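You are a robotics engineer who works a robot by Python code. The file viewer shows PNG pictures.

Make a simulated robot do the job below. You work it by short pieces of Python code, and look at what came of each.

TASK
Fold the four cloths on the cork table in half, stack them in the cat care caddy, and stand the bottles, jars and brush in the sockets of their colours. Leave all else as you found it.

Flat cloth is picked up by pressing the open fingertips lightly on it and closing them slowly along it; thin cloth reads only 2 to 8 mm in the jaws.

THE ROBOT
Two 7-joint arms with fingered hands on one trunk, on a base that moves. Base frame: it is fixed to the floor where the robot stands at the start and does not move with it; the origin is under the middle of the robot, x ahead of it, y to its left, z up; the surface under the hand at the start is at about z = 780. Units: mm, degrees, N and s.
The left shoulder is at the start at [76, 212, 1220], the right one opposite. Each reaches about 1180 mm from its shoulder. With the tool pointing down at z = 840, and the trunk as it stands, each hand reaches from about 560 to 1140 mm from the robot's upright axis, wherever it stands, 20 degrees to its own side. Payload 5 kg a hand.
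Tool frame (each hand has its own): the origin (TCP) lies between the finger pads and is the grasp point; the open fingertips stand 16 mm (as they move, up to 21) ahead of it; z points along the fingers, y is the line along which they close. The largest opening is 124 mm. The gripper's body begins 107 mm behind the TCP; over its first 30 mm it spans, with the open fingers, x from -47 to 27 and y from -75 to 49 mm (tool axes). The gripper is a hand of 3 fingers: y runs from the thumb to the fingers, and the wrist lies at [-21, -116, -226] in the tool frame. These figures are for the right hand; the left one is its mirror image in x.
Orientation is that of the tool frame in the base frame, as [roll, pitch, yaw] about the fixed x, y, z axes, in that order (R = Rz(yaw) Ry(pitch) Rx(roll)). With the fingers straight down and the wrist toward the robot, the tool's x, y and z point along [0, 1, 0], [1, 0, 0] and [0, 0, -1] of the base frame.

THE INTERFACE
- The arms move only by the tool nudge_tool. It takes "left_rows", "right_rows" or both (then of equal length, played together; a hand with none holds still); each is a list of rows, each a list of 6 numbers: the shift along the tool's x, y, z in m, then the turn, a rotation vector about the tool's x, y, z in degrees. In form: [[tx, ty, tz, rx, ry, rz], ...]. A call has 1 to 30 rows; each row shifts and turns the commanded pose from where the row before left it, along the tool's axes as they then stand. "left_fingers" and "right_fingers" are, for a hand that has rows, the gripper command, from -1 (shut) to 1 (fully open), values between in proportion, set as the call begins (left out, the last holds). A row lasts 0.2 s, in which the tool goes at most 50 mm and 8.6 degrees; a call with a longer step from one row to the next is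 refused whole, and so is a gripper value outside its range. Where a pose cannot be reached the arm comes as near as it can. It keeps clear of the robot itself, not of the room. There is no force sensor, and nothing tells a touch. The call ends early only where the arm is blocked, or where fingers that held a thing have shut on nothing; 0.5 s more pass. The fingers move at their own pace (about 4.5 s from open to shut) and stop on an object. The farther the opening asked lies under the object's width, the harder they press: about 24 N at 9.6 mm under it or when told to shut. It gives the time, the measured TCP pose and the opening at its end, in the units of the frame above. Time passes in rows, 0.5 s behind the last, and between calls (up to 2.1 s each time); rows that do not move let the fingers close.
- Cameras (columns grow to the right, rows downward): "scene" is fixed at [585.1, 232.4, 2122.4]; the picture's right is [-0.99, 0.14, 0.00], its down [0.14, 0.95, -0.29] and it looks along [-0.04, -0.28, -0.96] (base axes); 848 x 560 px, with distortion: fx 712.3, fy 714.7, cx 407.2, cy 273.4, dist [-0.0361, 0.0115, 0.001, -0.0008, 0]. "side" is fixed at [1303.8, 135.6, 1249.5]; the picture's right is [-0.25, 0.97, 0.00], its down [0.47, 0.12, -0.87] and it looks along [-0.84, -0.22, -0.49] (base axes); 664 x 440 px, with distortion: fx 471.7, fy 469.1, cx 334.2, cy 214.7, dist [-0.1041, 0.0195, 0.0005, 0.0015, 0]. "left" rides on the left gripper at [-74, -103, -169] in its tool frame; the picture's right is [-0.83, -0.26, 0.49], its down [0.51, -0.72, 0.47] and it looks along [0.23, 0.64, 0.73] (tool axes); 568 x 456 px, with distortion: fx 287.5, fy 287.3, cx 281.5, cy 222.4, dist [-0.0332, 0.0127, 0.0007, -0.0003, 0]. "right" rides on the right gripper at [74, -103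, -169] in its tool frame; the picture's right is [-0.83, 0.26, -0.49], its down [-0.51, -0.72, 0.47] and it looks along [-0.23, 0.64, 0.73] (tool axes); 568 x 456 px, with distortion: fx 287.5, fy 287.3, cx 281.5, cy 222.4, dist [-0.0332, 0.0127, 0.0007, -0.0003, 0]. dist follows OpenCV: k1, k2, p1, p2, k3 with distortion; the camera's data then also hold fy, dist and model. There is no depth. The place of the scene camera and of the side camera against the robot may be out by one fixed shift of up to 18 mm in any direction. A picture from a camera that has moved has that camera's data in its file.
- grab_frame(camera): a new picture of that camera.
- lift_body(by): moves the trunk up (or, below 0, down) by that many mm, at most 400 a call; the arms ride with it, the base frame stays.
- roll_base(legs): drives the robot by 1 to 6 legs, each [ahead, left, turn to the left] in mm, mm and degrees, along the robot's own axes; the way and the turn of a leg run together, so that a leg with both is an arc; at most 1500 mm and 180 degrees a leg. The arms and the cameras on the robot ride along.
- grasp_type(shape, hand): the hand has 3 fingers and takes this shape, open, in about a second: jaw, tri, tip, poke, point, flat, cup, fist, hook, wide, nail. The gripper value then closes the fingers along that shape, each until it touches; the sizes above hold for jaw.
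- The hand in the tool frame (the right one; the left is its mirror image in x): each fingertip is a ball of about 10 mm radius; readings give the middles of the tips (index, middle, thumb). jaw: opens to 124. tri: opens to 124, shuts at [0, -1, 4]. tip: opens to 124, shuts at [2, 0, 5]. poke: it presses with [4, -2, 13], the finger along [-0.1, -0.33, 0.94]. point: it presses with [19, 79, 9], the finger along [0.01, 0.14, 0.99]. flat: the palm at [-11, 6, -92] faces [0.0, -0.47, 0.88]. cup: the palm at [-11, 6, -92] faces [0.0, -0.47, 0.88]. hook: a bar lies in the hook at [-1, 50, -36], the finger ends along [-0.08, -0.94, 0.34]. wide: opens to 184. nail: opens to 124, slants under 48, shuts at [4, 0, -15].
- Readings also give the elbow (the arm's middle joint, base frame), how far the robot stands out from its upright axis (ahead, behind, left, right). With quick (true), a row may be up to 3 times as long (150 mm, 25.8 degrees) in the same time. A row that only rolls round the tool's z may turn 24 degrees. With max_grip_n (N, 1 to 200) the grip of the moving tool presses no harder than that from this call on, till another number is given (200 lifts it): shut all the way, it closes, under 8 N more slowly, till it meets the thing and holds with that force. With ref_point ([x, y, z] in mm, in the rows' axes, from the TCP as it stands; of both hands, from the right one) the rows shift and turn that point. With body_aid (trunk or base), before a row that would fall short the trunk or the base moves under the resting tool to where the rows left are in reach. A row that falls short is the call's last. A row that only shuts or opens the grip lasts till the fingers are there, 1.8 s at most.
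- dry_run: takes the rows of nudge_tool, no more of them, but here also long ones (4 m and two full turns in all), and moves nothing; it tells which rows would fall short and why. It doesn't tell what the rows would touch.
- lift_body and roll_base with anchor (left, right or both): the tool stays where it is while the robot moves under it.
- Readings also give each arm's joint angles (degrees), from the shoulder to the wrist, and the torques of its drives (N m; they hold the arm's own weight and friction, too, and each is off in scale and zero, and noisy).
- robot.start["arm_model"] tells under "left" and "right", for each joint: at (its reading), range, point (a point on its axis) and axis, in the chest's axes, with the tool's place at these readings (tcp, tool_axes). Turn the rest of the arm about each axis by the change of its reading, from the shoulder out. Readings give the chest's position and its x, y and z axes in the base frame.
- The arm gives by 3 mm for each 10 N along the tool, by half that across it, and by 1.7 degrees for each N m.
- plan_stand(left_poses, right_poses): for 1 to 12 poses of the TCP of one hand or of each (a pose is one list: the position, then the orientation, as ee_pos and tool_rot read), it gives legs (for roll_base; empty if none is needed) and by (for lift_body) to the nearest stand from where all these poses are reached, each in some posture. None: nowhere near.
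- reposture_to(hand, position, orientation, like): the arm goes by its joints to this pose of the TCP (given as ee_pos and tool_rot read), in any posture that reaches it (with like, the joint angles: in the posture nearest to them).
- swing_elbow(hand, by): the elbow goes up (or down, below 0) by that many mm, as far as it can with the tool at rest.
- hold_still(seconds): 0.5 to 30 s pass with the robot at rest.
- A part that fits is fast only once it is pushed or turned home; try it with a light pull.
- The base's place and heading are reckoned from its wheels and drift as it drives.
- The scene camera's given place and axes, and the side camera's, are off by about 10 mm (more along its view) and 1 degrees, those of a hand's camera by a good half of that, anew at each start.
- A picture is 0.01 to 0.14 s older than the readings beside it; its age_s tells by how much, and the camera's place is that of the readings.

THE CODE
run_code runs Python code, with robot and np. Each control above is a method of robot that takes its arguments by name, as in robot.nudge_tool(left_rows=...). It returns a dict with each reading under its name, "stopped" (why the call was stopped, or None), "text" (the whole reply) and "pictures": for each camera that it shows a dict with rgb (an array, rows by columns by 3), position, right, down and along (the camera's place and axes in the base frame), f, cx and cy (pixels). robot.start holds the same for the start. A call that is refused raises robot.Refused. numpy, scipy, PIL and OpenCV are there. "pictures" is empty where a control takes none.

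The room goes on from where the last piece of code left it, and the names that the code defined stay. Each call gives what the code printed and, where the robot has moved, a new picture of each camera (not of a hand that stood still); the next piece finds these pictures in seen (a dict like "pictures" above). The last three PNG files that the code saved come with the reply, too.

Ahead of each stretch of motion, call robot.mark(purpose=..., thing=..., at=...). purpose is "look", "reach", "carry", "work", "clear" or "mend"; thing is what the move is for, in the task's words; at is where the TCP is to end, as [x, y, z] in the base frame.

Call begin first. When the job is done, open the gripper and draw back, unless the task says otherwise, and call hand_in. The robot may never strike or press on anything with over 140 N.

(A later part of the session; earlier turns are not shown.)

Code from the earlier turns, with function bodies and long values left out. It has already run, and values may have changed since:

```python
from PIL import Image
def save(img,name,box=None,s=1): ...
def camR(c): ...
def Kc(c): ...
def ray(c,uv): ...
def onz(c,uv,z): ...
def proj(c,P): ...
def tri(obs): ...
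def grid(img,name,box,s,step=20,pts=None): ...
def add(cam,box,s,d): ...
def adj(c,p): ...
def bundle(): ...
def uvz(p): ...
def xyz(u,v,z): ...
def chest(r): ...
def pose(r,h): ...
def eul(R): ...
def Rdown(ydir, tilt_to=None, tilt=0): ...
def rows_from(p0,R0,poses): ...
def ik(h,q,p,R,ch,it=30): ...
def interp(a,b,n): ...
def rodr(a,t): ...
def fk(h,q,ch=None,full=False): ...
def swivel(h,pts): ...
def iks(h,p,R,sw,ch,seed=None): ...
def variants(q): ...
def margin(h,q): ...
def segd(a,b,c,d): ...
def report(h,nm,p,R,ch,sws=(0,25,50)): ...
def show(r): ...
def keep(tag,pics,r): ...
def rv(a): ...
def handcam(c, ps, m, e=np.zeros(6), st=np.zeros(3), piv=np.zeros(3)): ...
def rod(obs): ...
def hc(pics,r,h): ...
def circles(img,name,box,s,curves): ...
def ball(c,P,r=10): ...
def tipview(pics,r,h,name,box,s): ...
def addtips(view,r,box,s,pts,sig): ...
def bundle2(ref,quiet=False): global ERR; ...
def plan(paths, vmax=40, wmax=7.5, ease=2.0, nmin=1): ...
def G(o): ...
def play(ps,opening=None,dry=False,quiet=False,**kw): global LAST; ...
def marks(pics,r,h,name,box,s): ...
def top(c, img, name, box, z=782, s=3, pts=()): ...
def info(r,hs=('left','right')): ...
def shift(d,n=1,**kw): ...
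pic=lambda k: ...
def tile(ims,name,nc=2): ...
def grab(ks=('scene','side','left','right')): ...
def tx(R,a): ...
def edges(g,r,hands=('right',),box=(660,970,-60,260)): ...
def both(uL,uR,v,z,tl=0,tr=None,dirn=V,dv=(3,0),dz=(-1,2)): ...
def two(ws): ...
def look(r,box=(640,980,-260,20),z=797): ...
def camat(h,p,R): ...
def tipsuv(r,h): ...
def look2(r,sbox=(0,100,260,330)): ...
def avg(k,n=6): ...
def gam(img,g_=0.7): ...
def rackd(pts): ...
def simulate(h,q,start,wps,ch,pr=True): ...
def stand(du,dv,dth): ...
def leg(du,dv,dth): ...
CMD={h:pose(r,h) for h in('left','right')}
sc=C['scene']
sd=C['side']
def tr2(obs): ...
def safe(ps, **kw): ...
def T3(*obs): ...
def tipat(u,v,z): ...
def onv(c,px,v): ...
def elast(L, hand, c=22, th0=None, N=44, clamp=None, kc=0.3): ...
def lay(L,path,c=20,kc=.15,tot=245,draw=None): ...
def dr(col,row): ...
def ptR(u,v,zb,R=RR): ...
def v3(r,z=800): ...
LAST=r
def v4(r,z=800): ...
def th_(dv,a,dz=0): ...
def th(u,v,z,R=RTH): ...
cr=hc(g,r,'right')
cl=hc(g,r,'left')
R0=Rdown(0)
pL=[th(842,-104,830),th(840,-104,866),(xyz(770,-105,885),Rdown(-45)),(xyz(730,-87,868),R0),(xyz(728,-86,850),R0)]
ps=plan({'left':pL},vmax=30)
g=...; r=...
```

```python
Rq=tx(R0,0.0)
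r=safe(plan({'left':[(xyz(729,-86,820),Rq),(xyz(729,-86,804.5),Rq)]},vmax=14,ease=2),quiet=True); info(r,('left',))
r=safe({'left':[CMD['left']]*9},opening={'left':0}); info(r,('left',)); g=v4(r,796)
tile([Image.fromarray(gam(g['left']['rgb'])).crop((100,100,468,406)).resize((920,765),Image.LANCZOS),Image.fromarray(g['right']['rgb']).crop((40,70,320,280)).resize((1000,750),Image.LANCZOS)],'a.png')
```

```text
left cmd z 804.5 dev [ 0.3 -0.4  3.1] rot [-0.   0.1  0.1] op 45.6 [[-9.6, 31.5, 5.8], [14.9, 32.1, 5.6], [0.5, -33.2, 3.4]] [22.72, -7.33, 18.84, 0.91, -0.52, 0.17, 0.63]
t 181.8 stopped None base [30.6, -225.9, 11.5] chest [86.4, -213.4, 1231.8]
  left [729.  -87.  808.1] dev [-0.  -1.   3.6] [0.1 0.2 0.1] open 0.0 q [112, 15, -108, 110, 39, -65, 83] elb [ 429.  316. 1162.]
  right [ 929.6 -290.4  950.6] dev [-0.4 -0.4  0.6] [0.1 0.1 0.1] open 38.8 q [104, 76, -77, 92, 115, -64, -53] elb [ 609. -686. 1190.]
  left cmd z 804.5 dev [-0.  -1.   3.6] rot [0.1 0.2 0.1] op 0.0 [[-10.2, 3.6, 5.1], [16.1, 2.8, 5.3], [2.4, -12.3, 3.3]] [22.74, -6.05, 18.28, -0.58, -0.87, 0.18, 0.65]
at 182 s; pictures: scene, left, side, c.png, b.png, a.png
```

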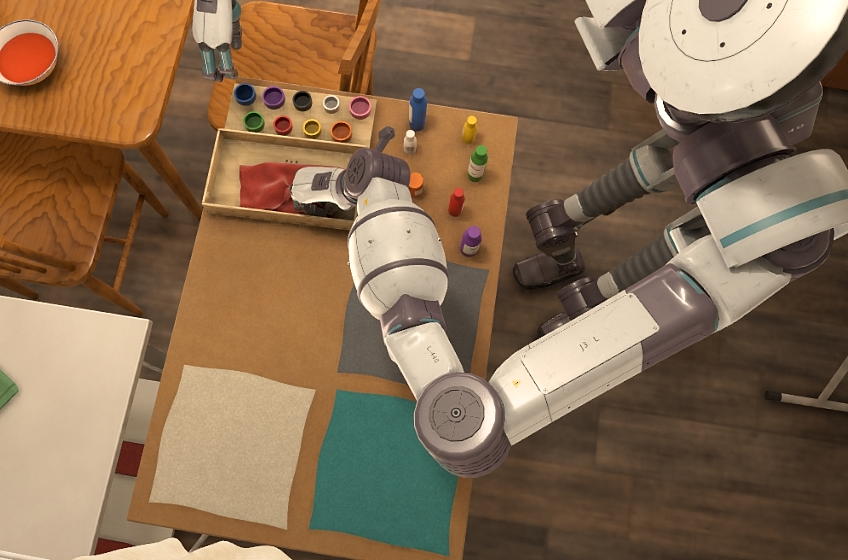

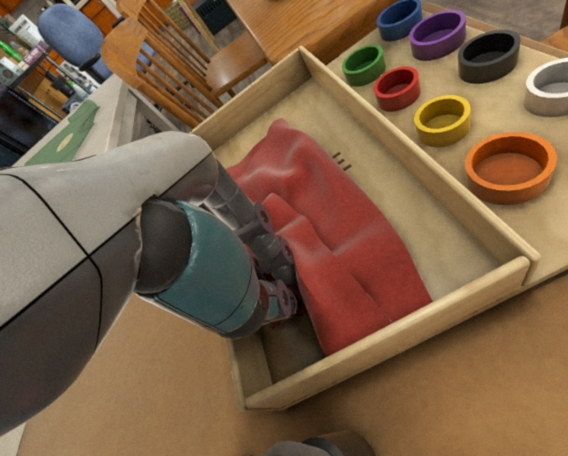

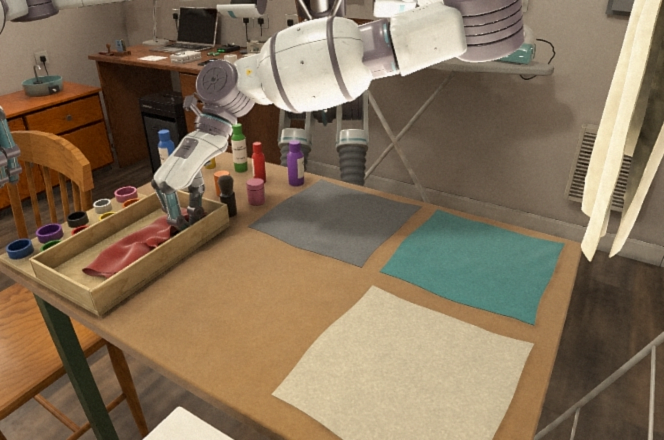

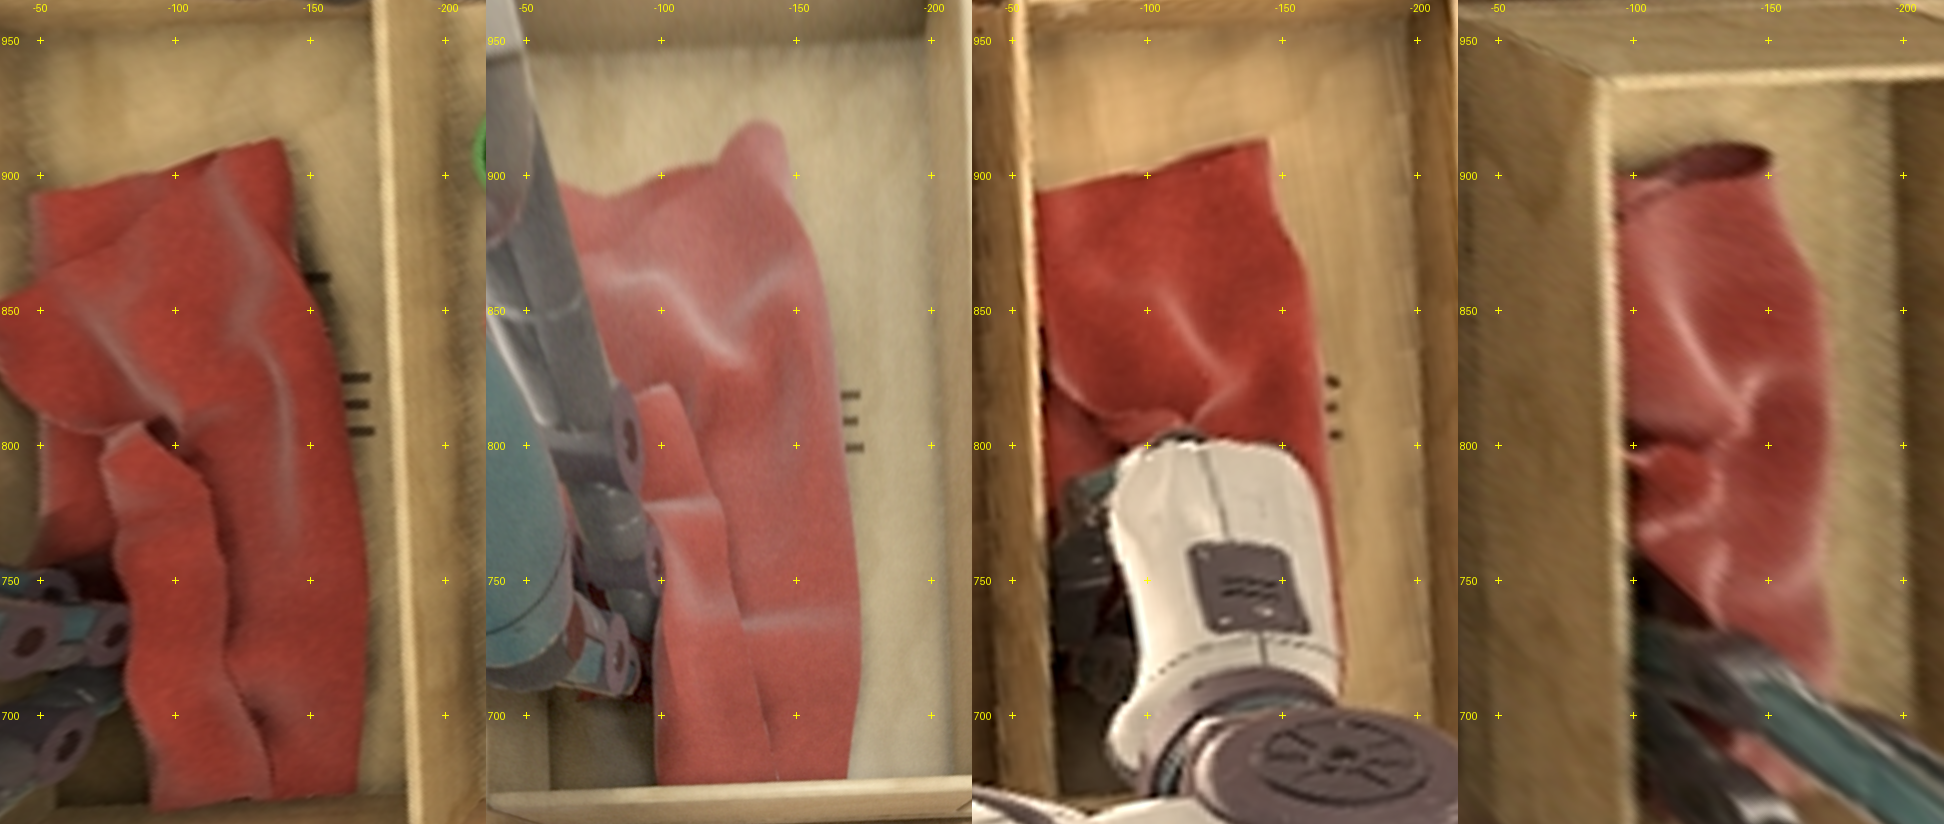

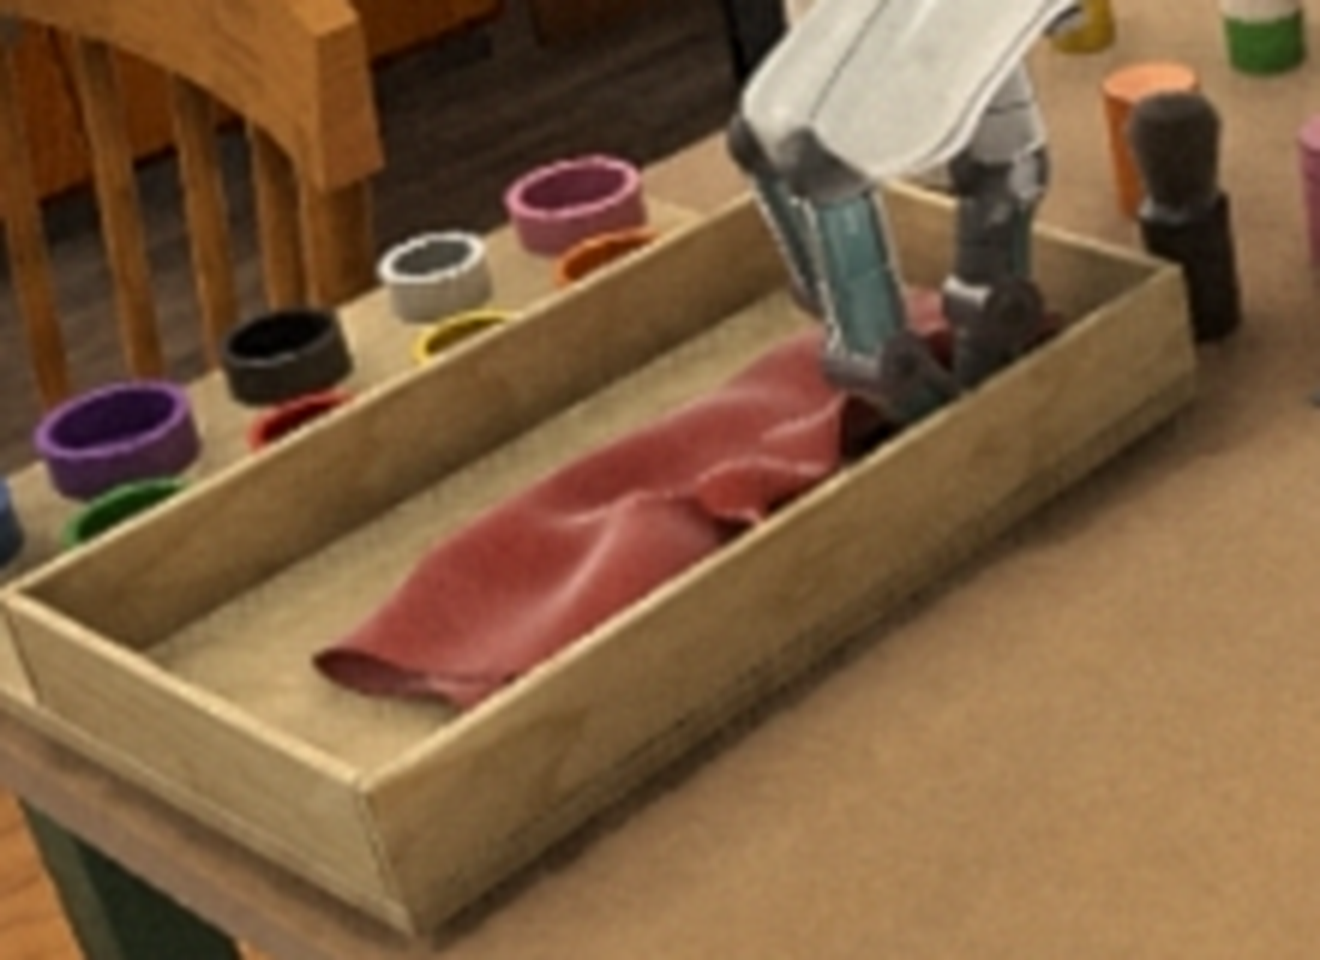

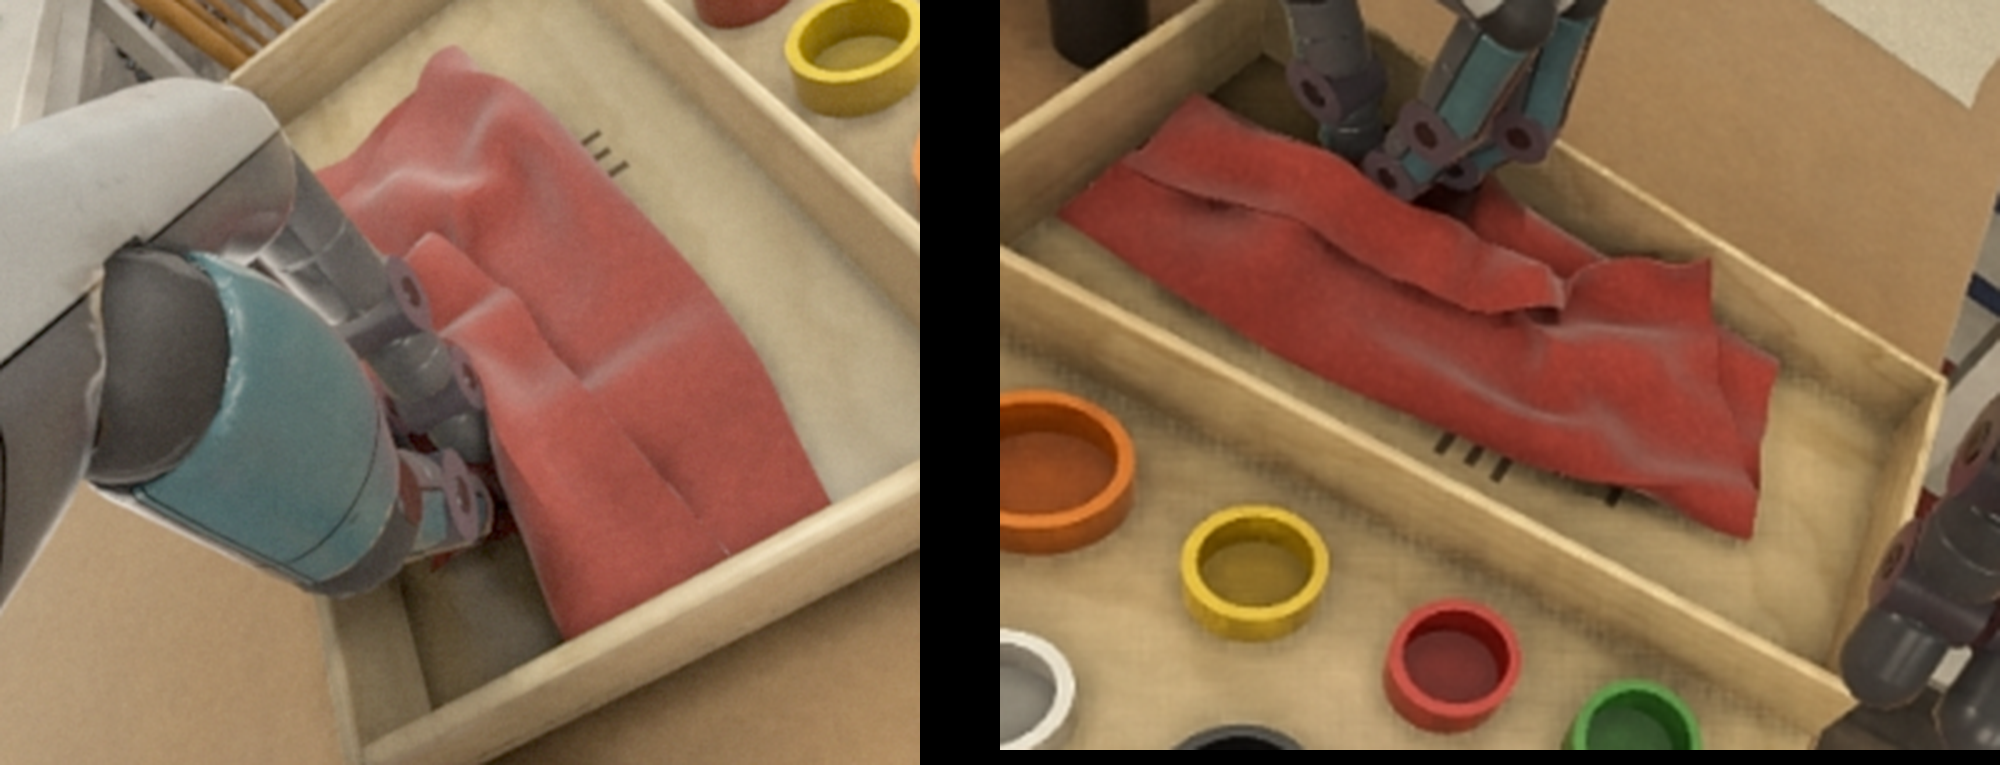

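```python
print({h:(uvz(CMD[h][0]).round(1)) for h in CMD})
print(LAST['text'])
```

```text
{'left': array([729. , -86. , 804.5]), 'right': array([ 930., -290.,  950.])}
t: 181.8
left_ee_pos: [671.7, -296.3, 808.1]
left_tool_rot: [-179.9, -0.2, 72.9]
left_opening: 0.0
left_shape: jaw
left_fingertips: [[-10.2, 3.6, 5.1], [16.1, 2.8, 5.3], [2.4, -12.3, 3.3]]
left_joint angles: [112.4, 14.8, -107.6, 109.5, 39.4, -64.9, 82.8]
left_joint torques: [22.74, -6.05, 18.28, -0.58, -0.87, 0.18, 0.65]
left_elbow: [502.9, 176.8, 1162.2]
right_ee_pos: [804.1, -549.5, 950.6]
right_tool_rot: [-179.9, -0.1, 162.9]
right_opening: 38.8
right_shape: jaw
right_fingertips: [[8.9, 30.0, 4.9], [-16.3, 29.2, 4.9], [-0.1, -30.8, 4.4]]
right_joint angles: [103.5, 75.7, -77.2, 91.6, 115.1, -64.0, -53.1]
right_joint torques: [24.78, 8.68, 17.01, 3.08, 1.1, 0.53, 0.22]
right_elbow: [382.0, -834.2, 1190.0]
left joints allow a turn about the tool's z of: [50.0, -110.0]
trunk travel left (down, up): [-417.0, 147.0]
robot x, y, heading: [30.6, -225.9, 11.5]
stands out: [760.0, 260.0, 380.0, 750.0]
chest position: [86.4, -213.4, 1231.8]
chest axes: [[0.8618, 0.1731, -0.4768], [-0.197, 0.9804, -0.0002], [0.4674, 0.0941, 0.879]]
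at 182 s; pictures: none, as the robot has not moved
```

```python
g=v4(LAST)
tile([Image.fromarray(g['scene']['rgb']),Image.fromarray(g['side']['rgb'])],'b.png')
info(LAST)
```

```text
left cmd z 804.5 dev [-0.  -1.   3.6] rot [0.1 0.2 0.1] op 0.0 [[-10.2, 3.6, 5.1], [16.1, 2.8, 5.3], [2.4, -12.3, 3.3]] [22.74, -6.05, 18.28, -0.58, -0.87, 0.18, 0.65]
  right cmd z 950.0 dev [-0.4 -0.4  0.6] rot [0.1 0.1 0.1] op 38.8 [[8.9, 30.0, 4.9], [-16.3, 29.2, 4.9], [-0.1, -30.8, 4.4]] [24.78, 8.68, 17.01, 3.08, 1.1, 0.53, 0.22]
at 182 s; pictures: c.png, a.png, b.png
```

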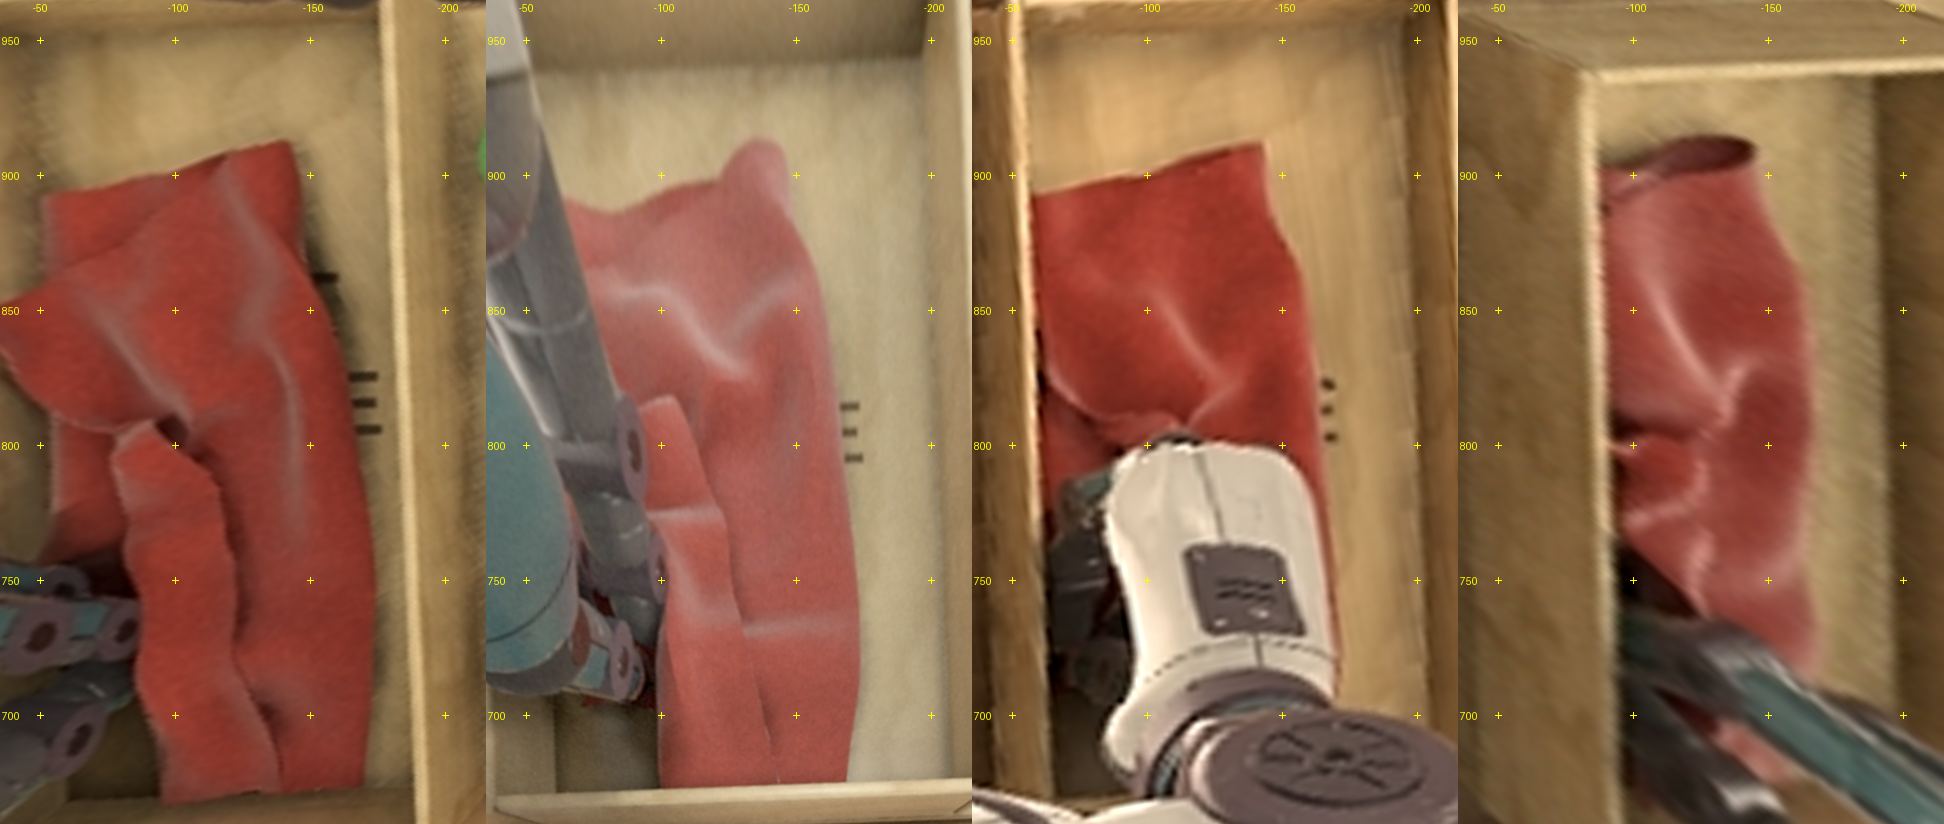

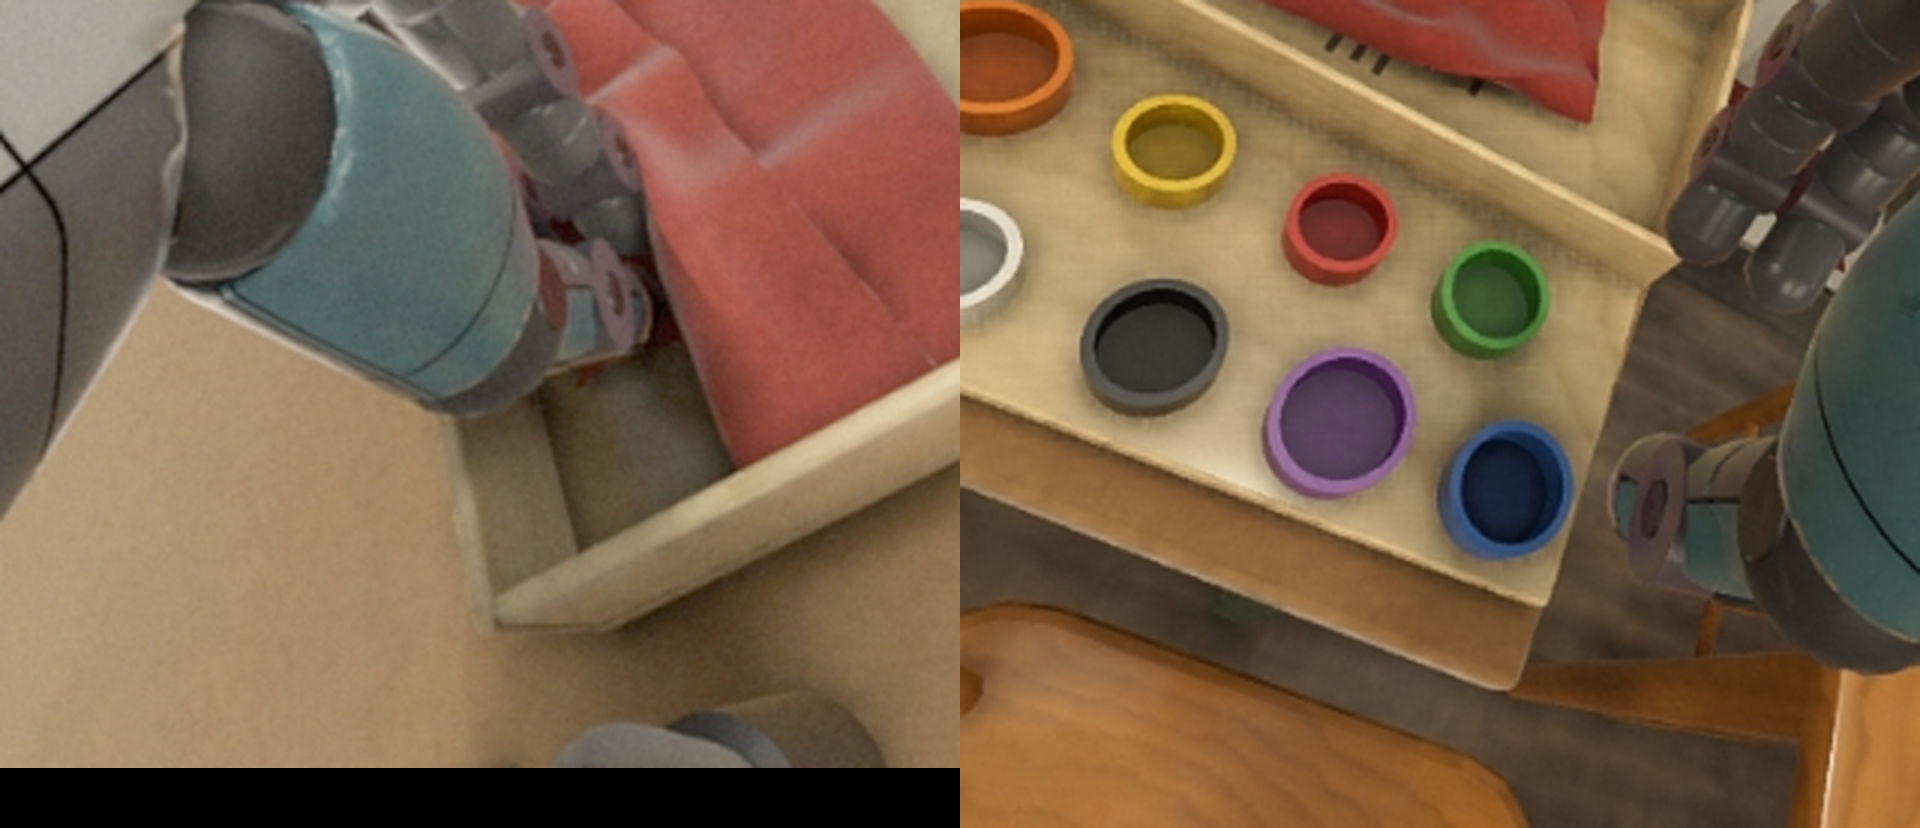

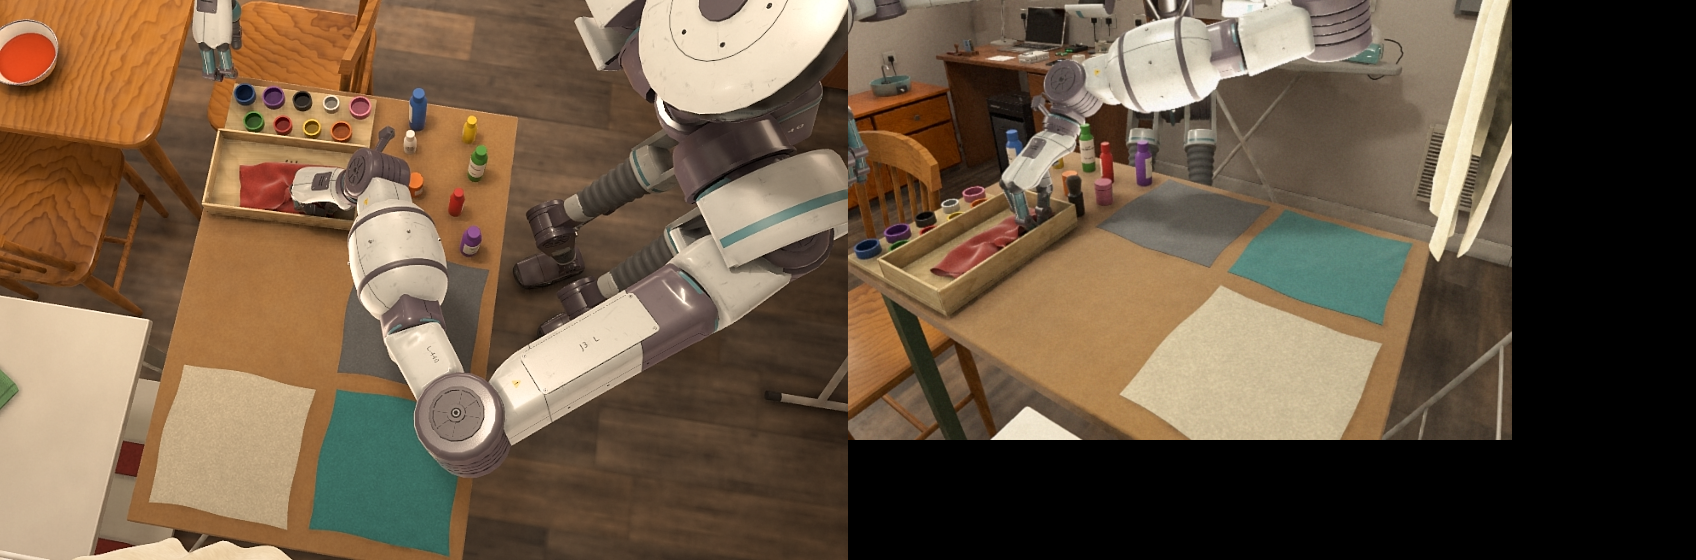

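```python
robot.mark(purpose='mend',thing='red cloth',at=xyz(729,-70,930).tolist())
ps=plan({'left':[(xyz(729,-88,840),Rdown(0)),(xyz(733,-85,930),Rdown(0))]},vmax=30)
r=safe(ps); info(r,('left',))
g=grab()
tile([Image.fromarray(g['right']['rgb']).resize((852,684),Image.LANCZOS),Image.fromarray(gam(g['left']['rgb'])).resize((852,684),Image.LANCZOS)],'a.png')
save(g['side']['rgb'],'b.png',(10,80,290,330),4)
```

```text
t 183.7 stopped None base [30.6, -225.9, 11.5] chest [87.1, -213.8, 1232.3]
  left [733.7 -85.7 930.4] dev [ 0.7 -0.7  0.4] [-0.   0.1  0. ] open 0.0 q [121, 16, -101, 113, 51, -69, 79] elb [ 426.  326. 1238.]
  right [ 930.1 -290.5  949.8] dev [ 0.1 -0.5 -0.2] [0.1 0.2 0.1] open 38.8 q [105, 76, -79, 92, 116, -64, -53] elb [ 609. -686. 1194.]
  left cmd z 930.0 dev [ 0.7 -0.7  0.4] rot [-0.   0.1  0. ] op 0.0 [[-10.2, 3.6, 5.1], [16.1, 2.8, 5.3], [1.9, -12.0, 3.3]] [25.23, -5.96, 22.24, -2.56, -1.19, 0.35, 0.79]
at 184 s; pictures: scene, left, side, a.png, b.png
```

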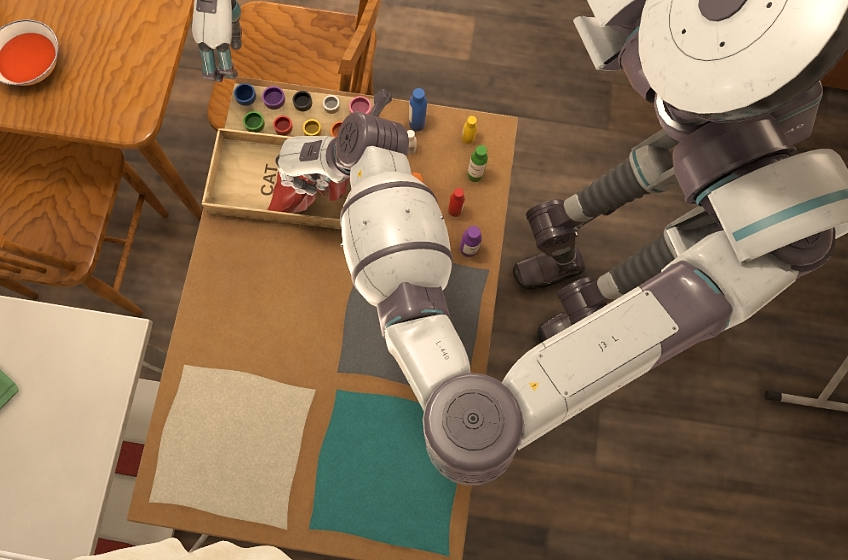

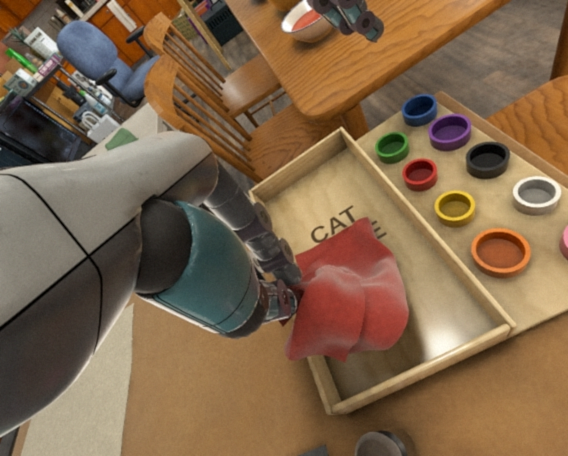

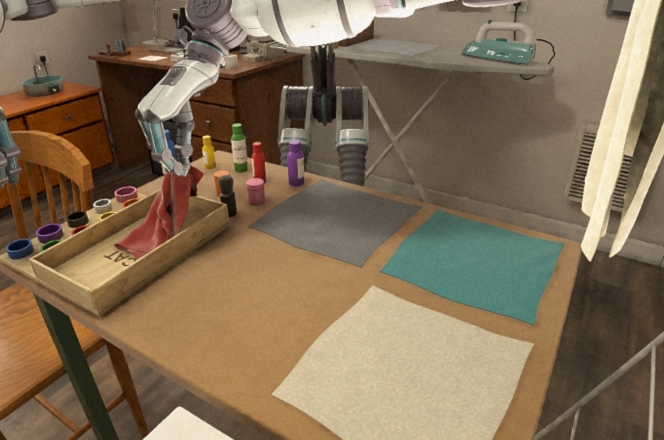

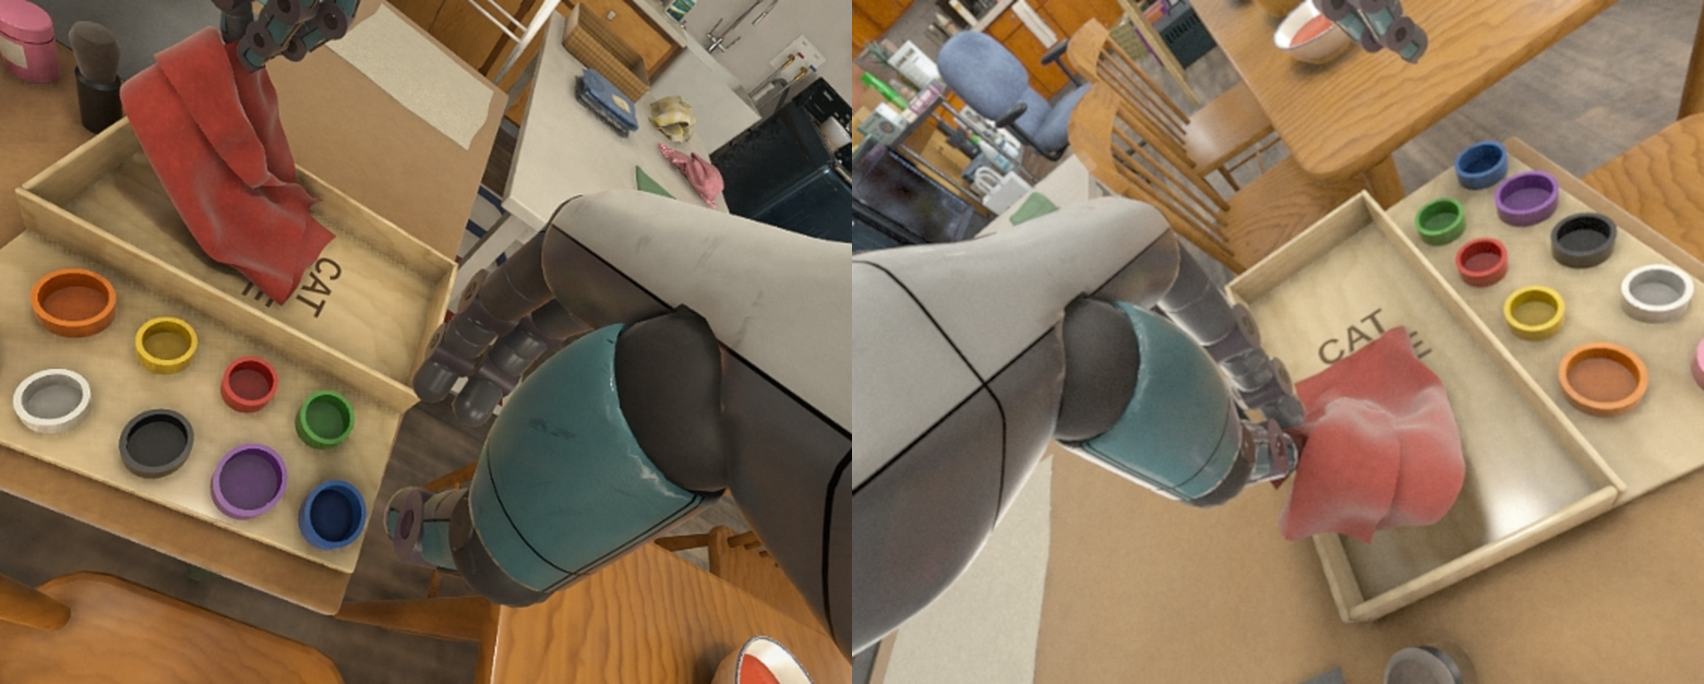

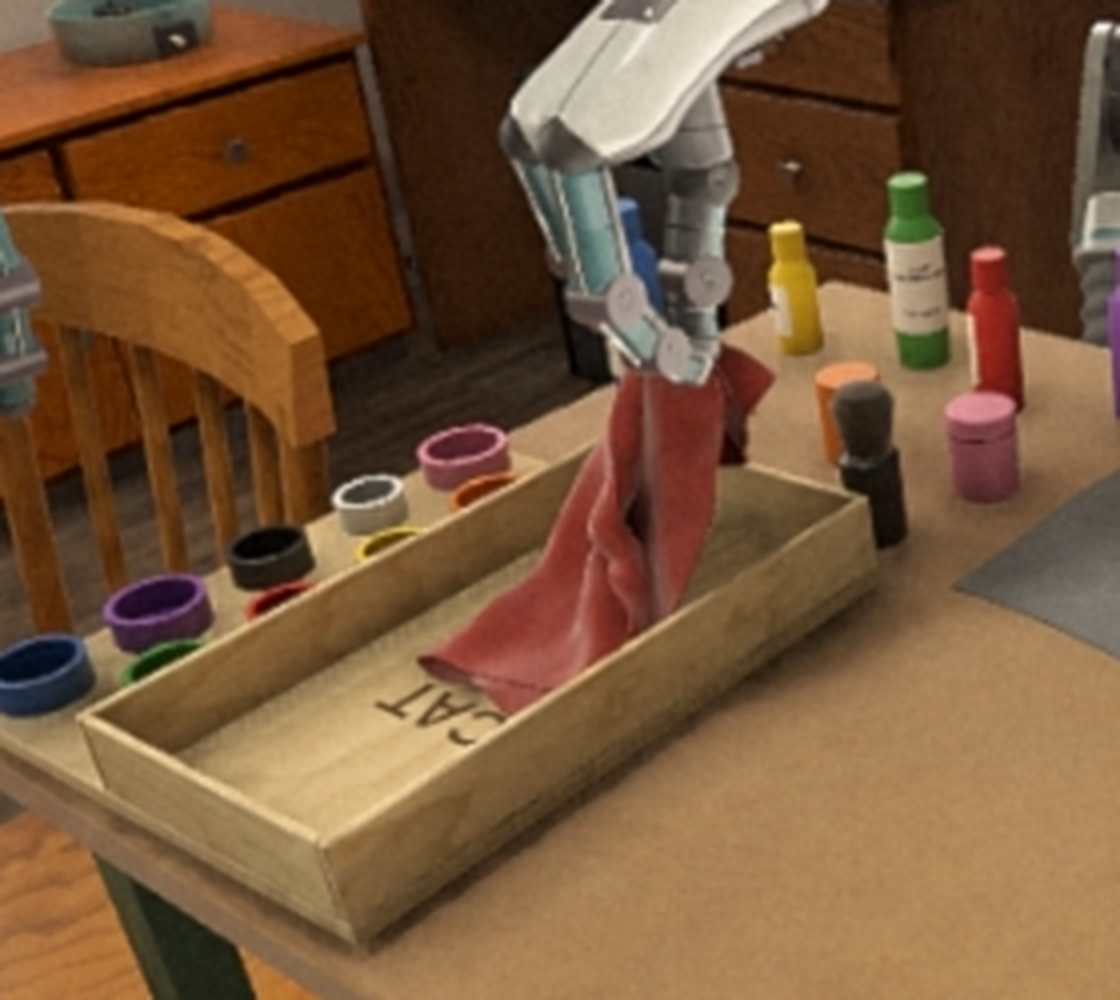

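```python
q=simulate('left',np.array(LAST['left_joint angles']),CMD['left'],[('a',(xyz(735,-60,1040),Rdown(0))),('b',(xyz(725,80,1090),Rdown(0)))],chest(LAST))
robot.mark(purpose='mend',thing='red cloth',at=xyz(725,80,1090).tolist())
ps=plan({'left':[(xyz(735,-65,1040),Rdown(0)),(xyz(725,80,1090),Rdown(0))]},vmax=45)
r=safe(ps); info(r,('left',))
g=grab()
tile([Image.fromarray(g['right']['rgb']).resize((852,684),Image.LANCZOS),Image.fromarray(gam(g['left']['rgb'])).resize((852,684),Image.LANCZOS)],'a.png')
save(g['side']['rgb'],'b.png',(130,0,410,280),4)
```

```text
left a [129.  20. -95. 114.  63. -71.  73.] err 0.0 elbow [ 400.  345. 1303.] rack 173
left b [132.  35. -94. 114.  71. -67.  57.] err 0.0 elbow [ 302.  420. 1314.] rack 127
t 186.3 stopped None base [30.5, -225.9, 11.5] chest [87.0, -213.6, 1231.5]
  left [ 725.5   79.5 1090.6] dev [ 0.5 -0.5  0.6] [-0.1  0.1  0. ] open 0.0 q [131, 34, -93, 114, 71, -67, 57] elb [ 303.  420. 1312.]
  right [ 930.1 -290.5  949.7] dev [ 0.1 -0.5 -0.3] [0.1 0.2 0.1] open 38.8 q [105, 76, -79, 92, 116, -64, -53] elb [ 609. -686. 1193.]
  left cmd z 1090.0 dev [ 0.5 -0.5  0.6] rot [-0.1  0.1  0. ] op 0.0 [[-10.2, 3.6, 5.1], [16.1, 2.8, 5.3], [1.9, -12.0, 3.3]] [23.72, -7.52, 22.57, -7.62, -1.0, 0.56, 0.75]
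at 187 s; pictures: scene, left, side, a.png, b.png
```

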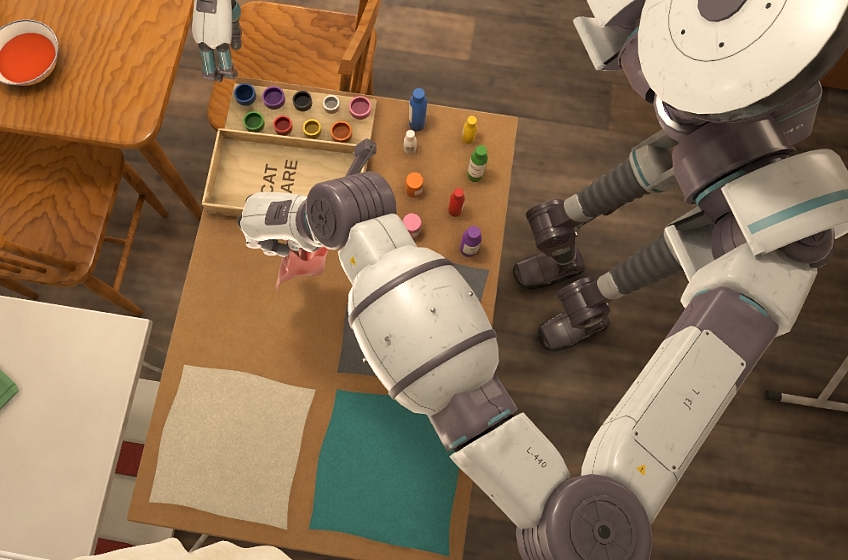

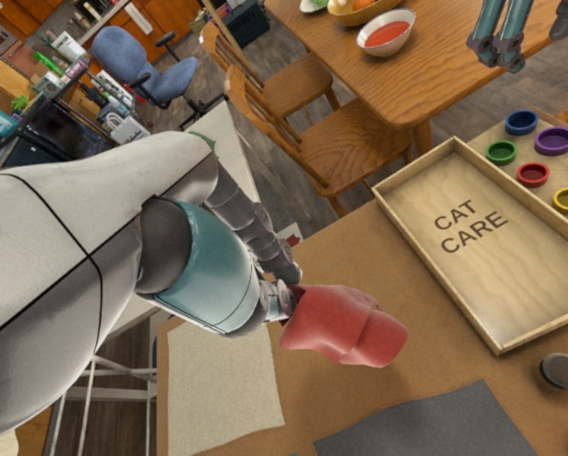

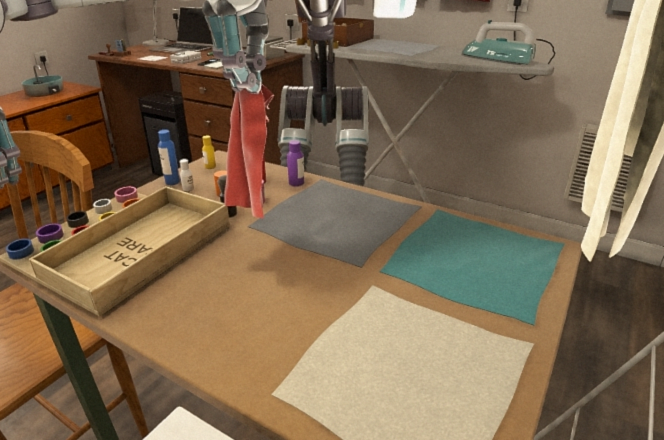

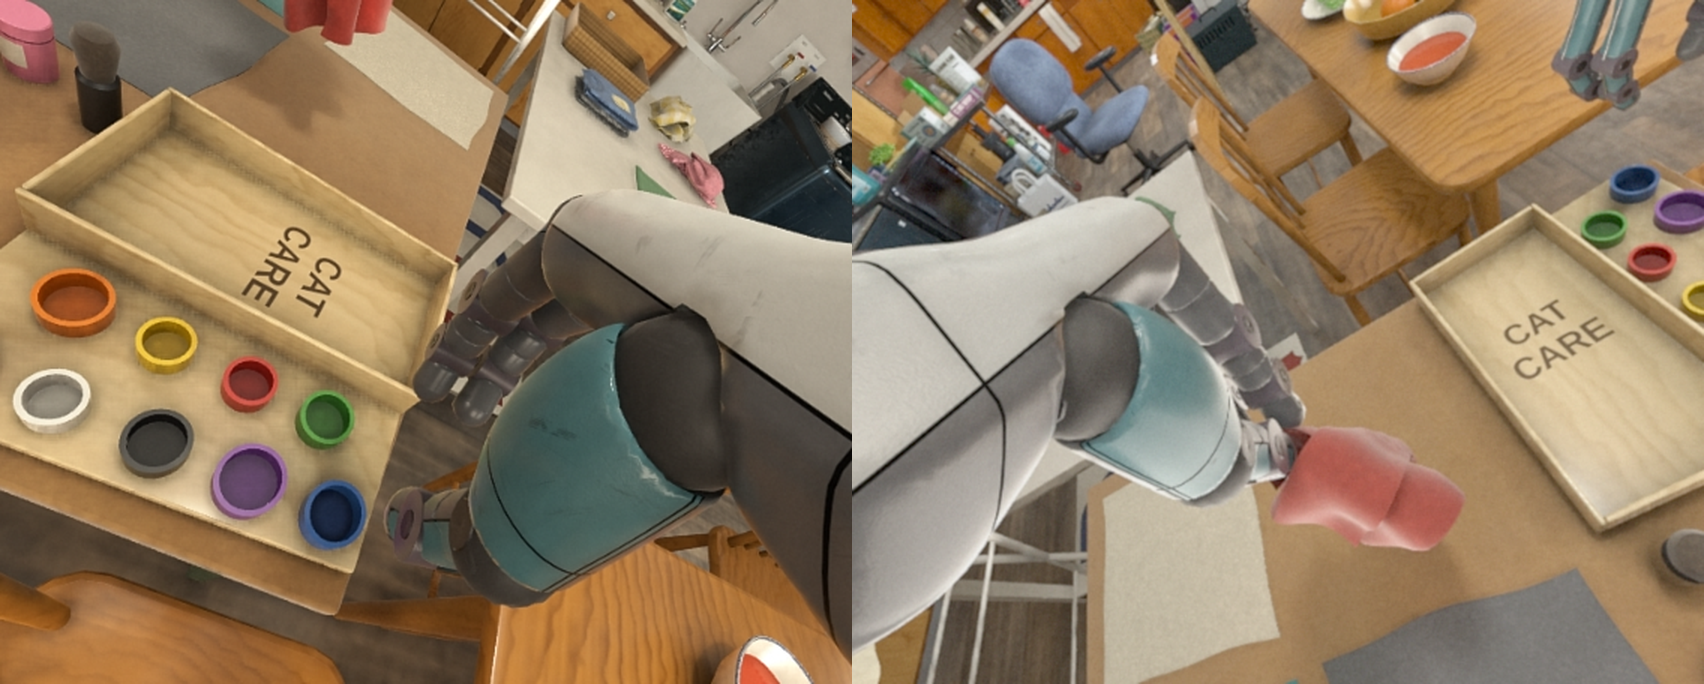

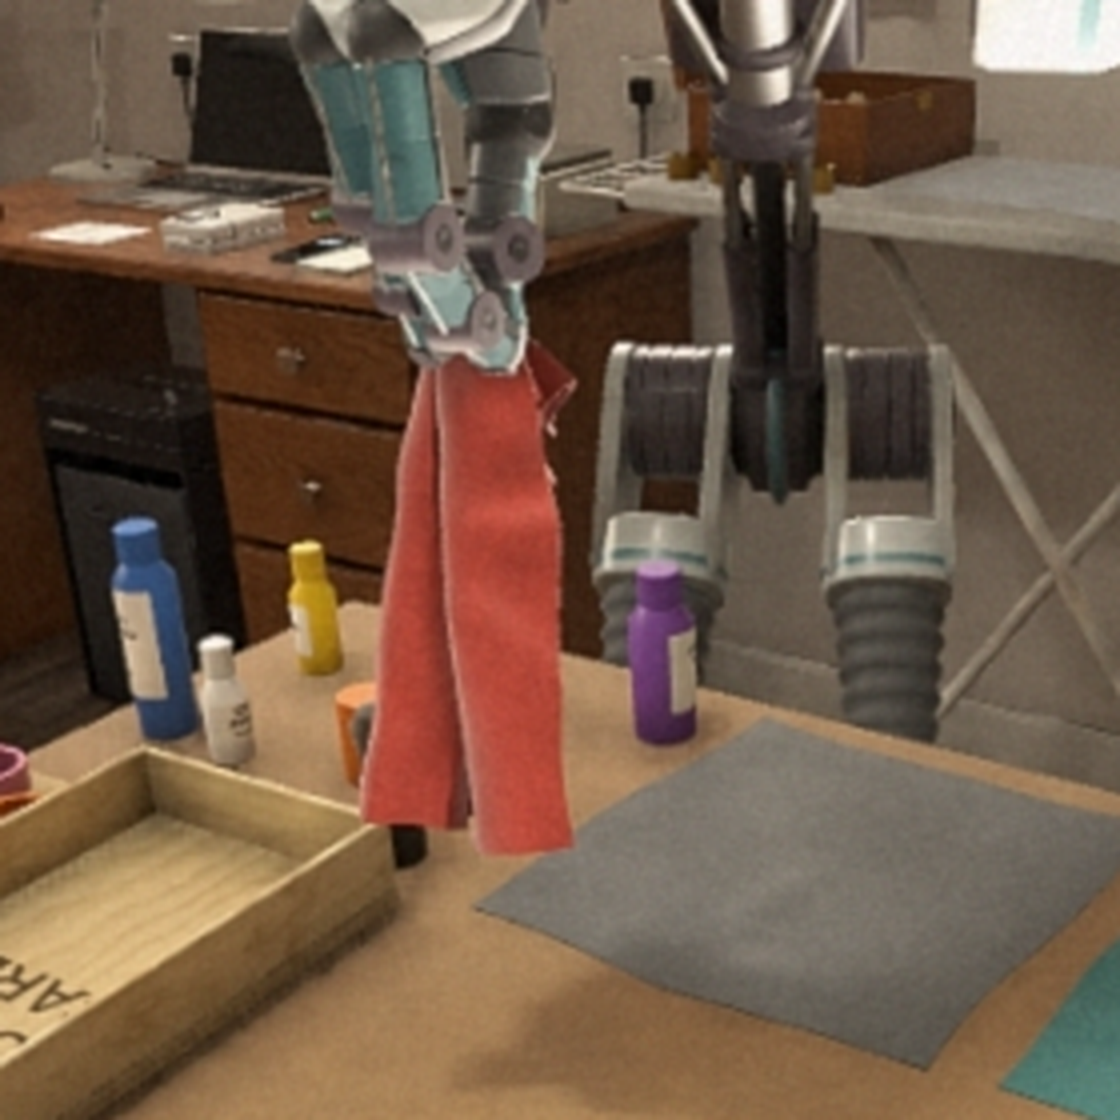

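```python
g={k:avg(k,6) for k in ('scene','side','left','right')}
cr=hc(g,r,'right'); cl=hc(g,r,'left')
tile([Image.fromarray(g['scene']['rgb']).crop((250,225,350,305)).resize((1000,800),Image.LANCZOS),Image.fromarray(g['right']['rgb']).crop((170,0,290,60)).resize((960,480),Image.LANCZOS)],'a.png')
tile([Image.fromarray(g['side']['rgb']).crop((200,70,300,230)).resize((700,1120),Image.LANCZOS),Image.fromarray(gam(g['left']['rgb'])).crop((250,250,430,400)).resize((1260,1050),Image.LANCZOS)],'b.png') if False else None
im=Image.new('RGB',(1960,1120)); im.paste(Image.fromarray(g['side']['rgb']).crop((200,70,300,230)).resize((700,1120),Image.LANCZOS),(0,0)); im.paste(Image.fromarray(gam(g['left']['rgb'])).crop((250,250,430,400)).resize((1260,1050),Image.LANCZOS),(700,0)); im.save('b.png')
print(uvz(sd['position']),uvz(sc['position']),uvz(cr['position']),uvz(cl['position']))
```

```text
[1208.9  517.7 1243.7] [ 510.2  402.8 2098.8] [ 859.9 -374.9 1103.2] [ 624.9   10.4 1257.1]
at 189 s; pictures: a.png, b.png
```

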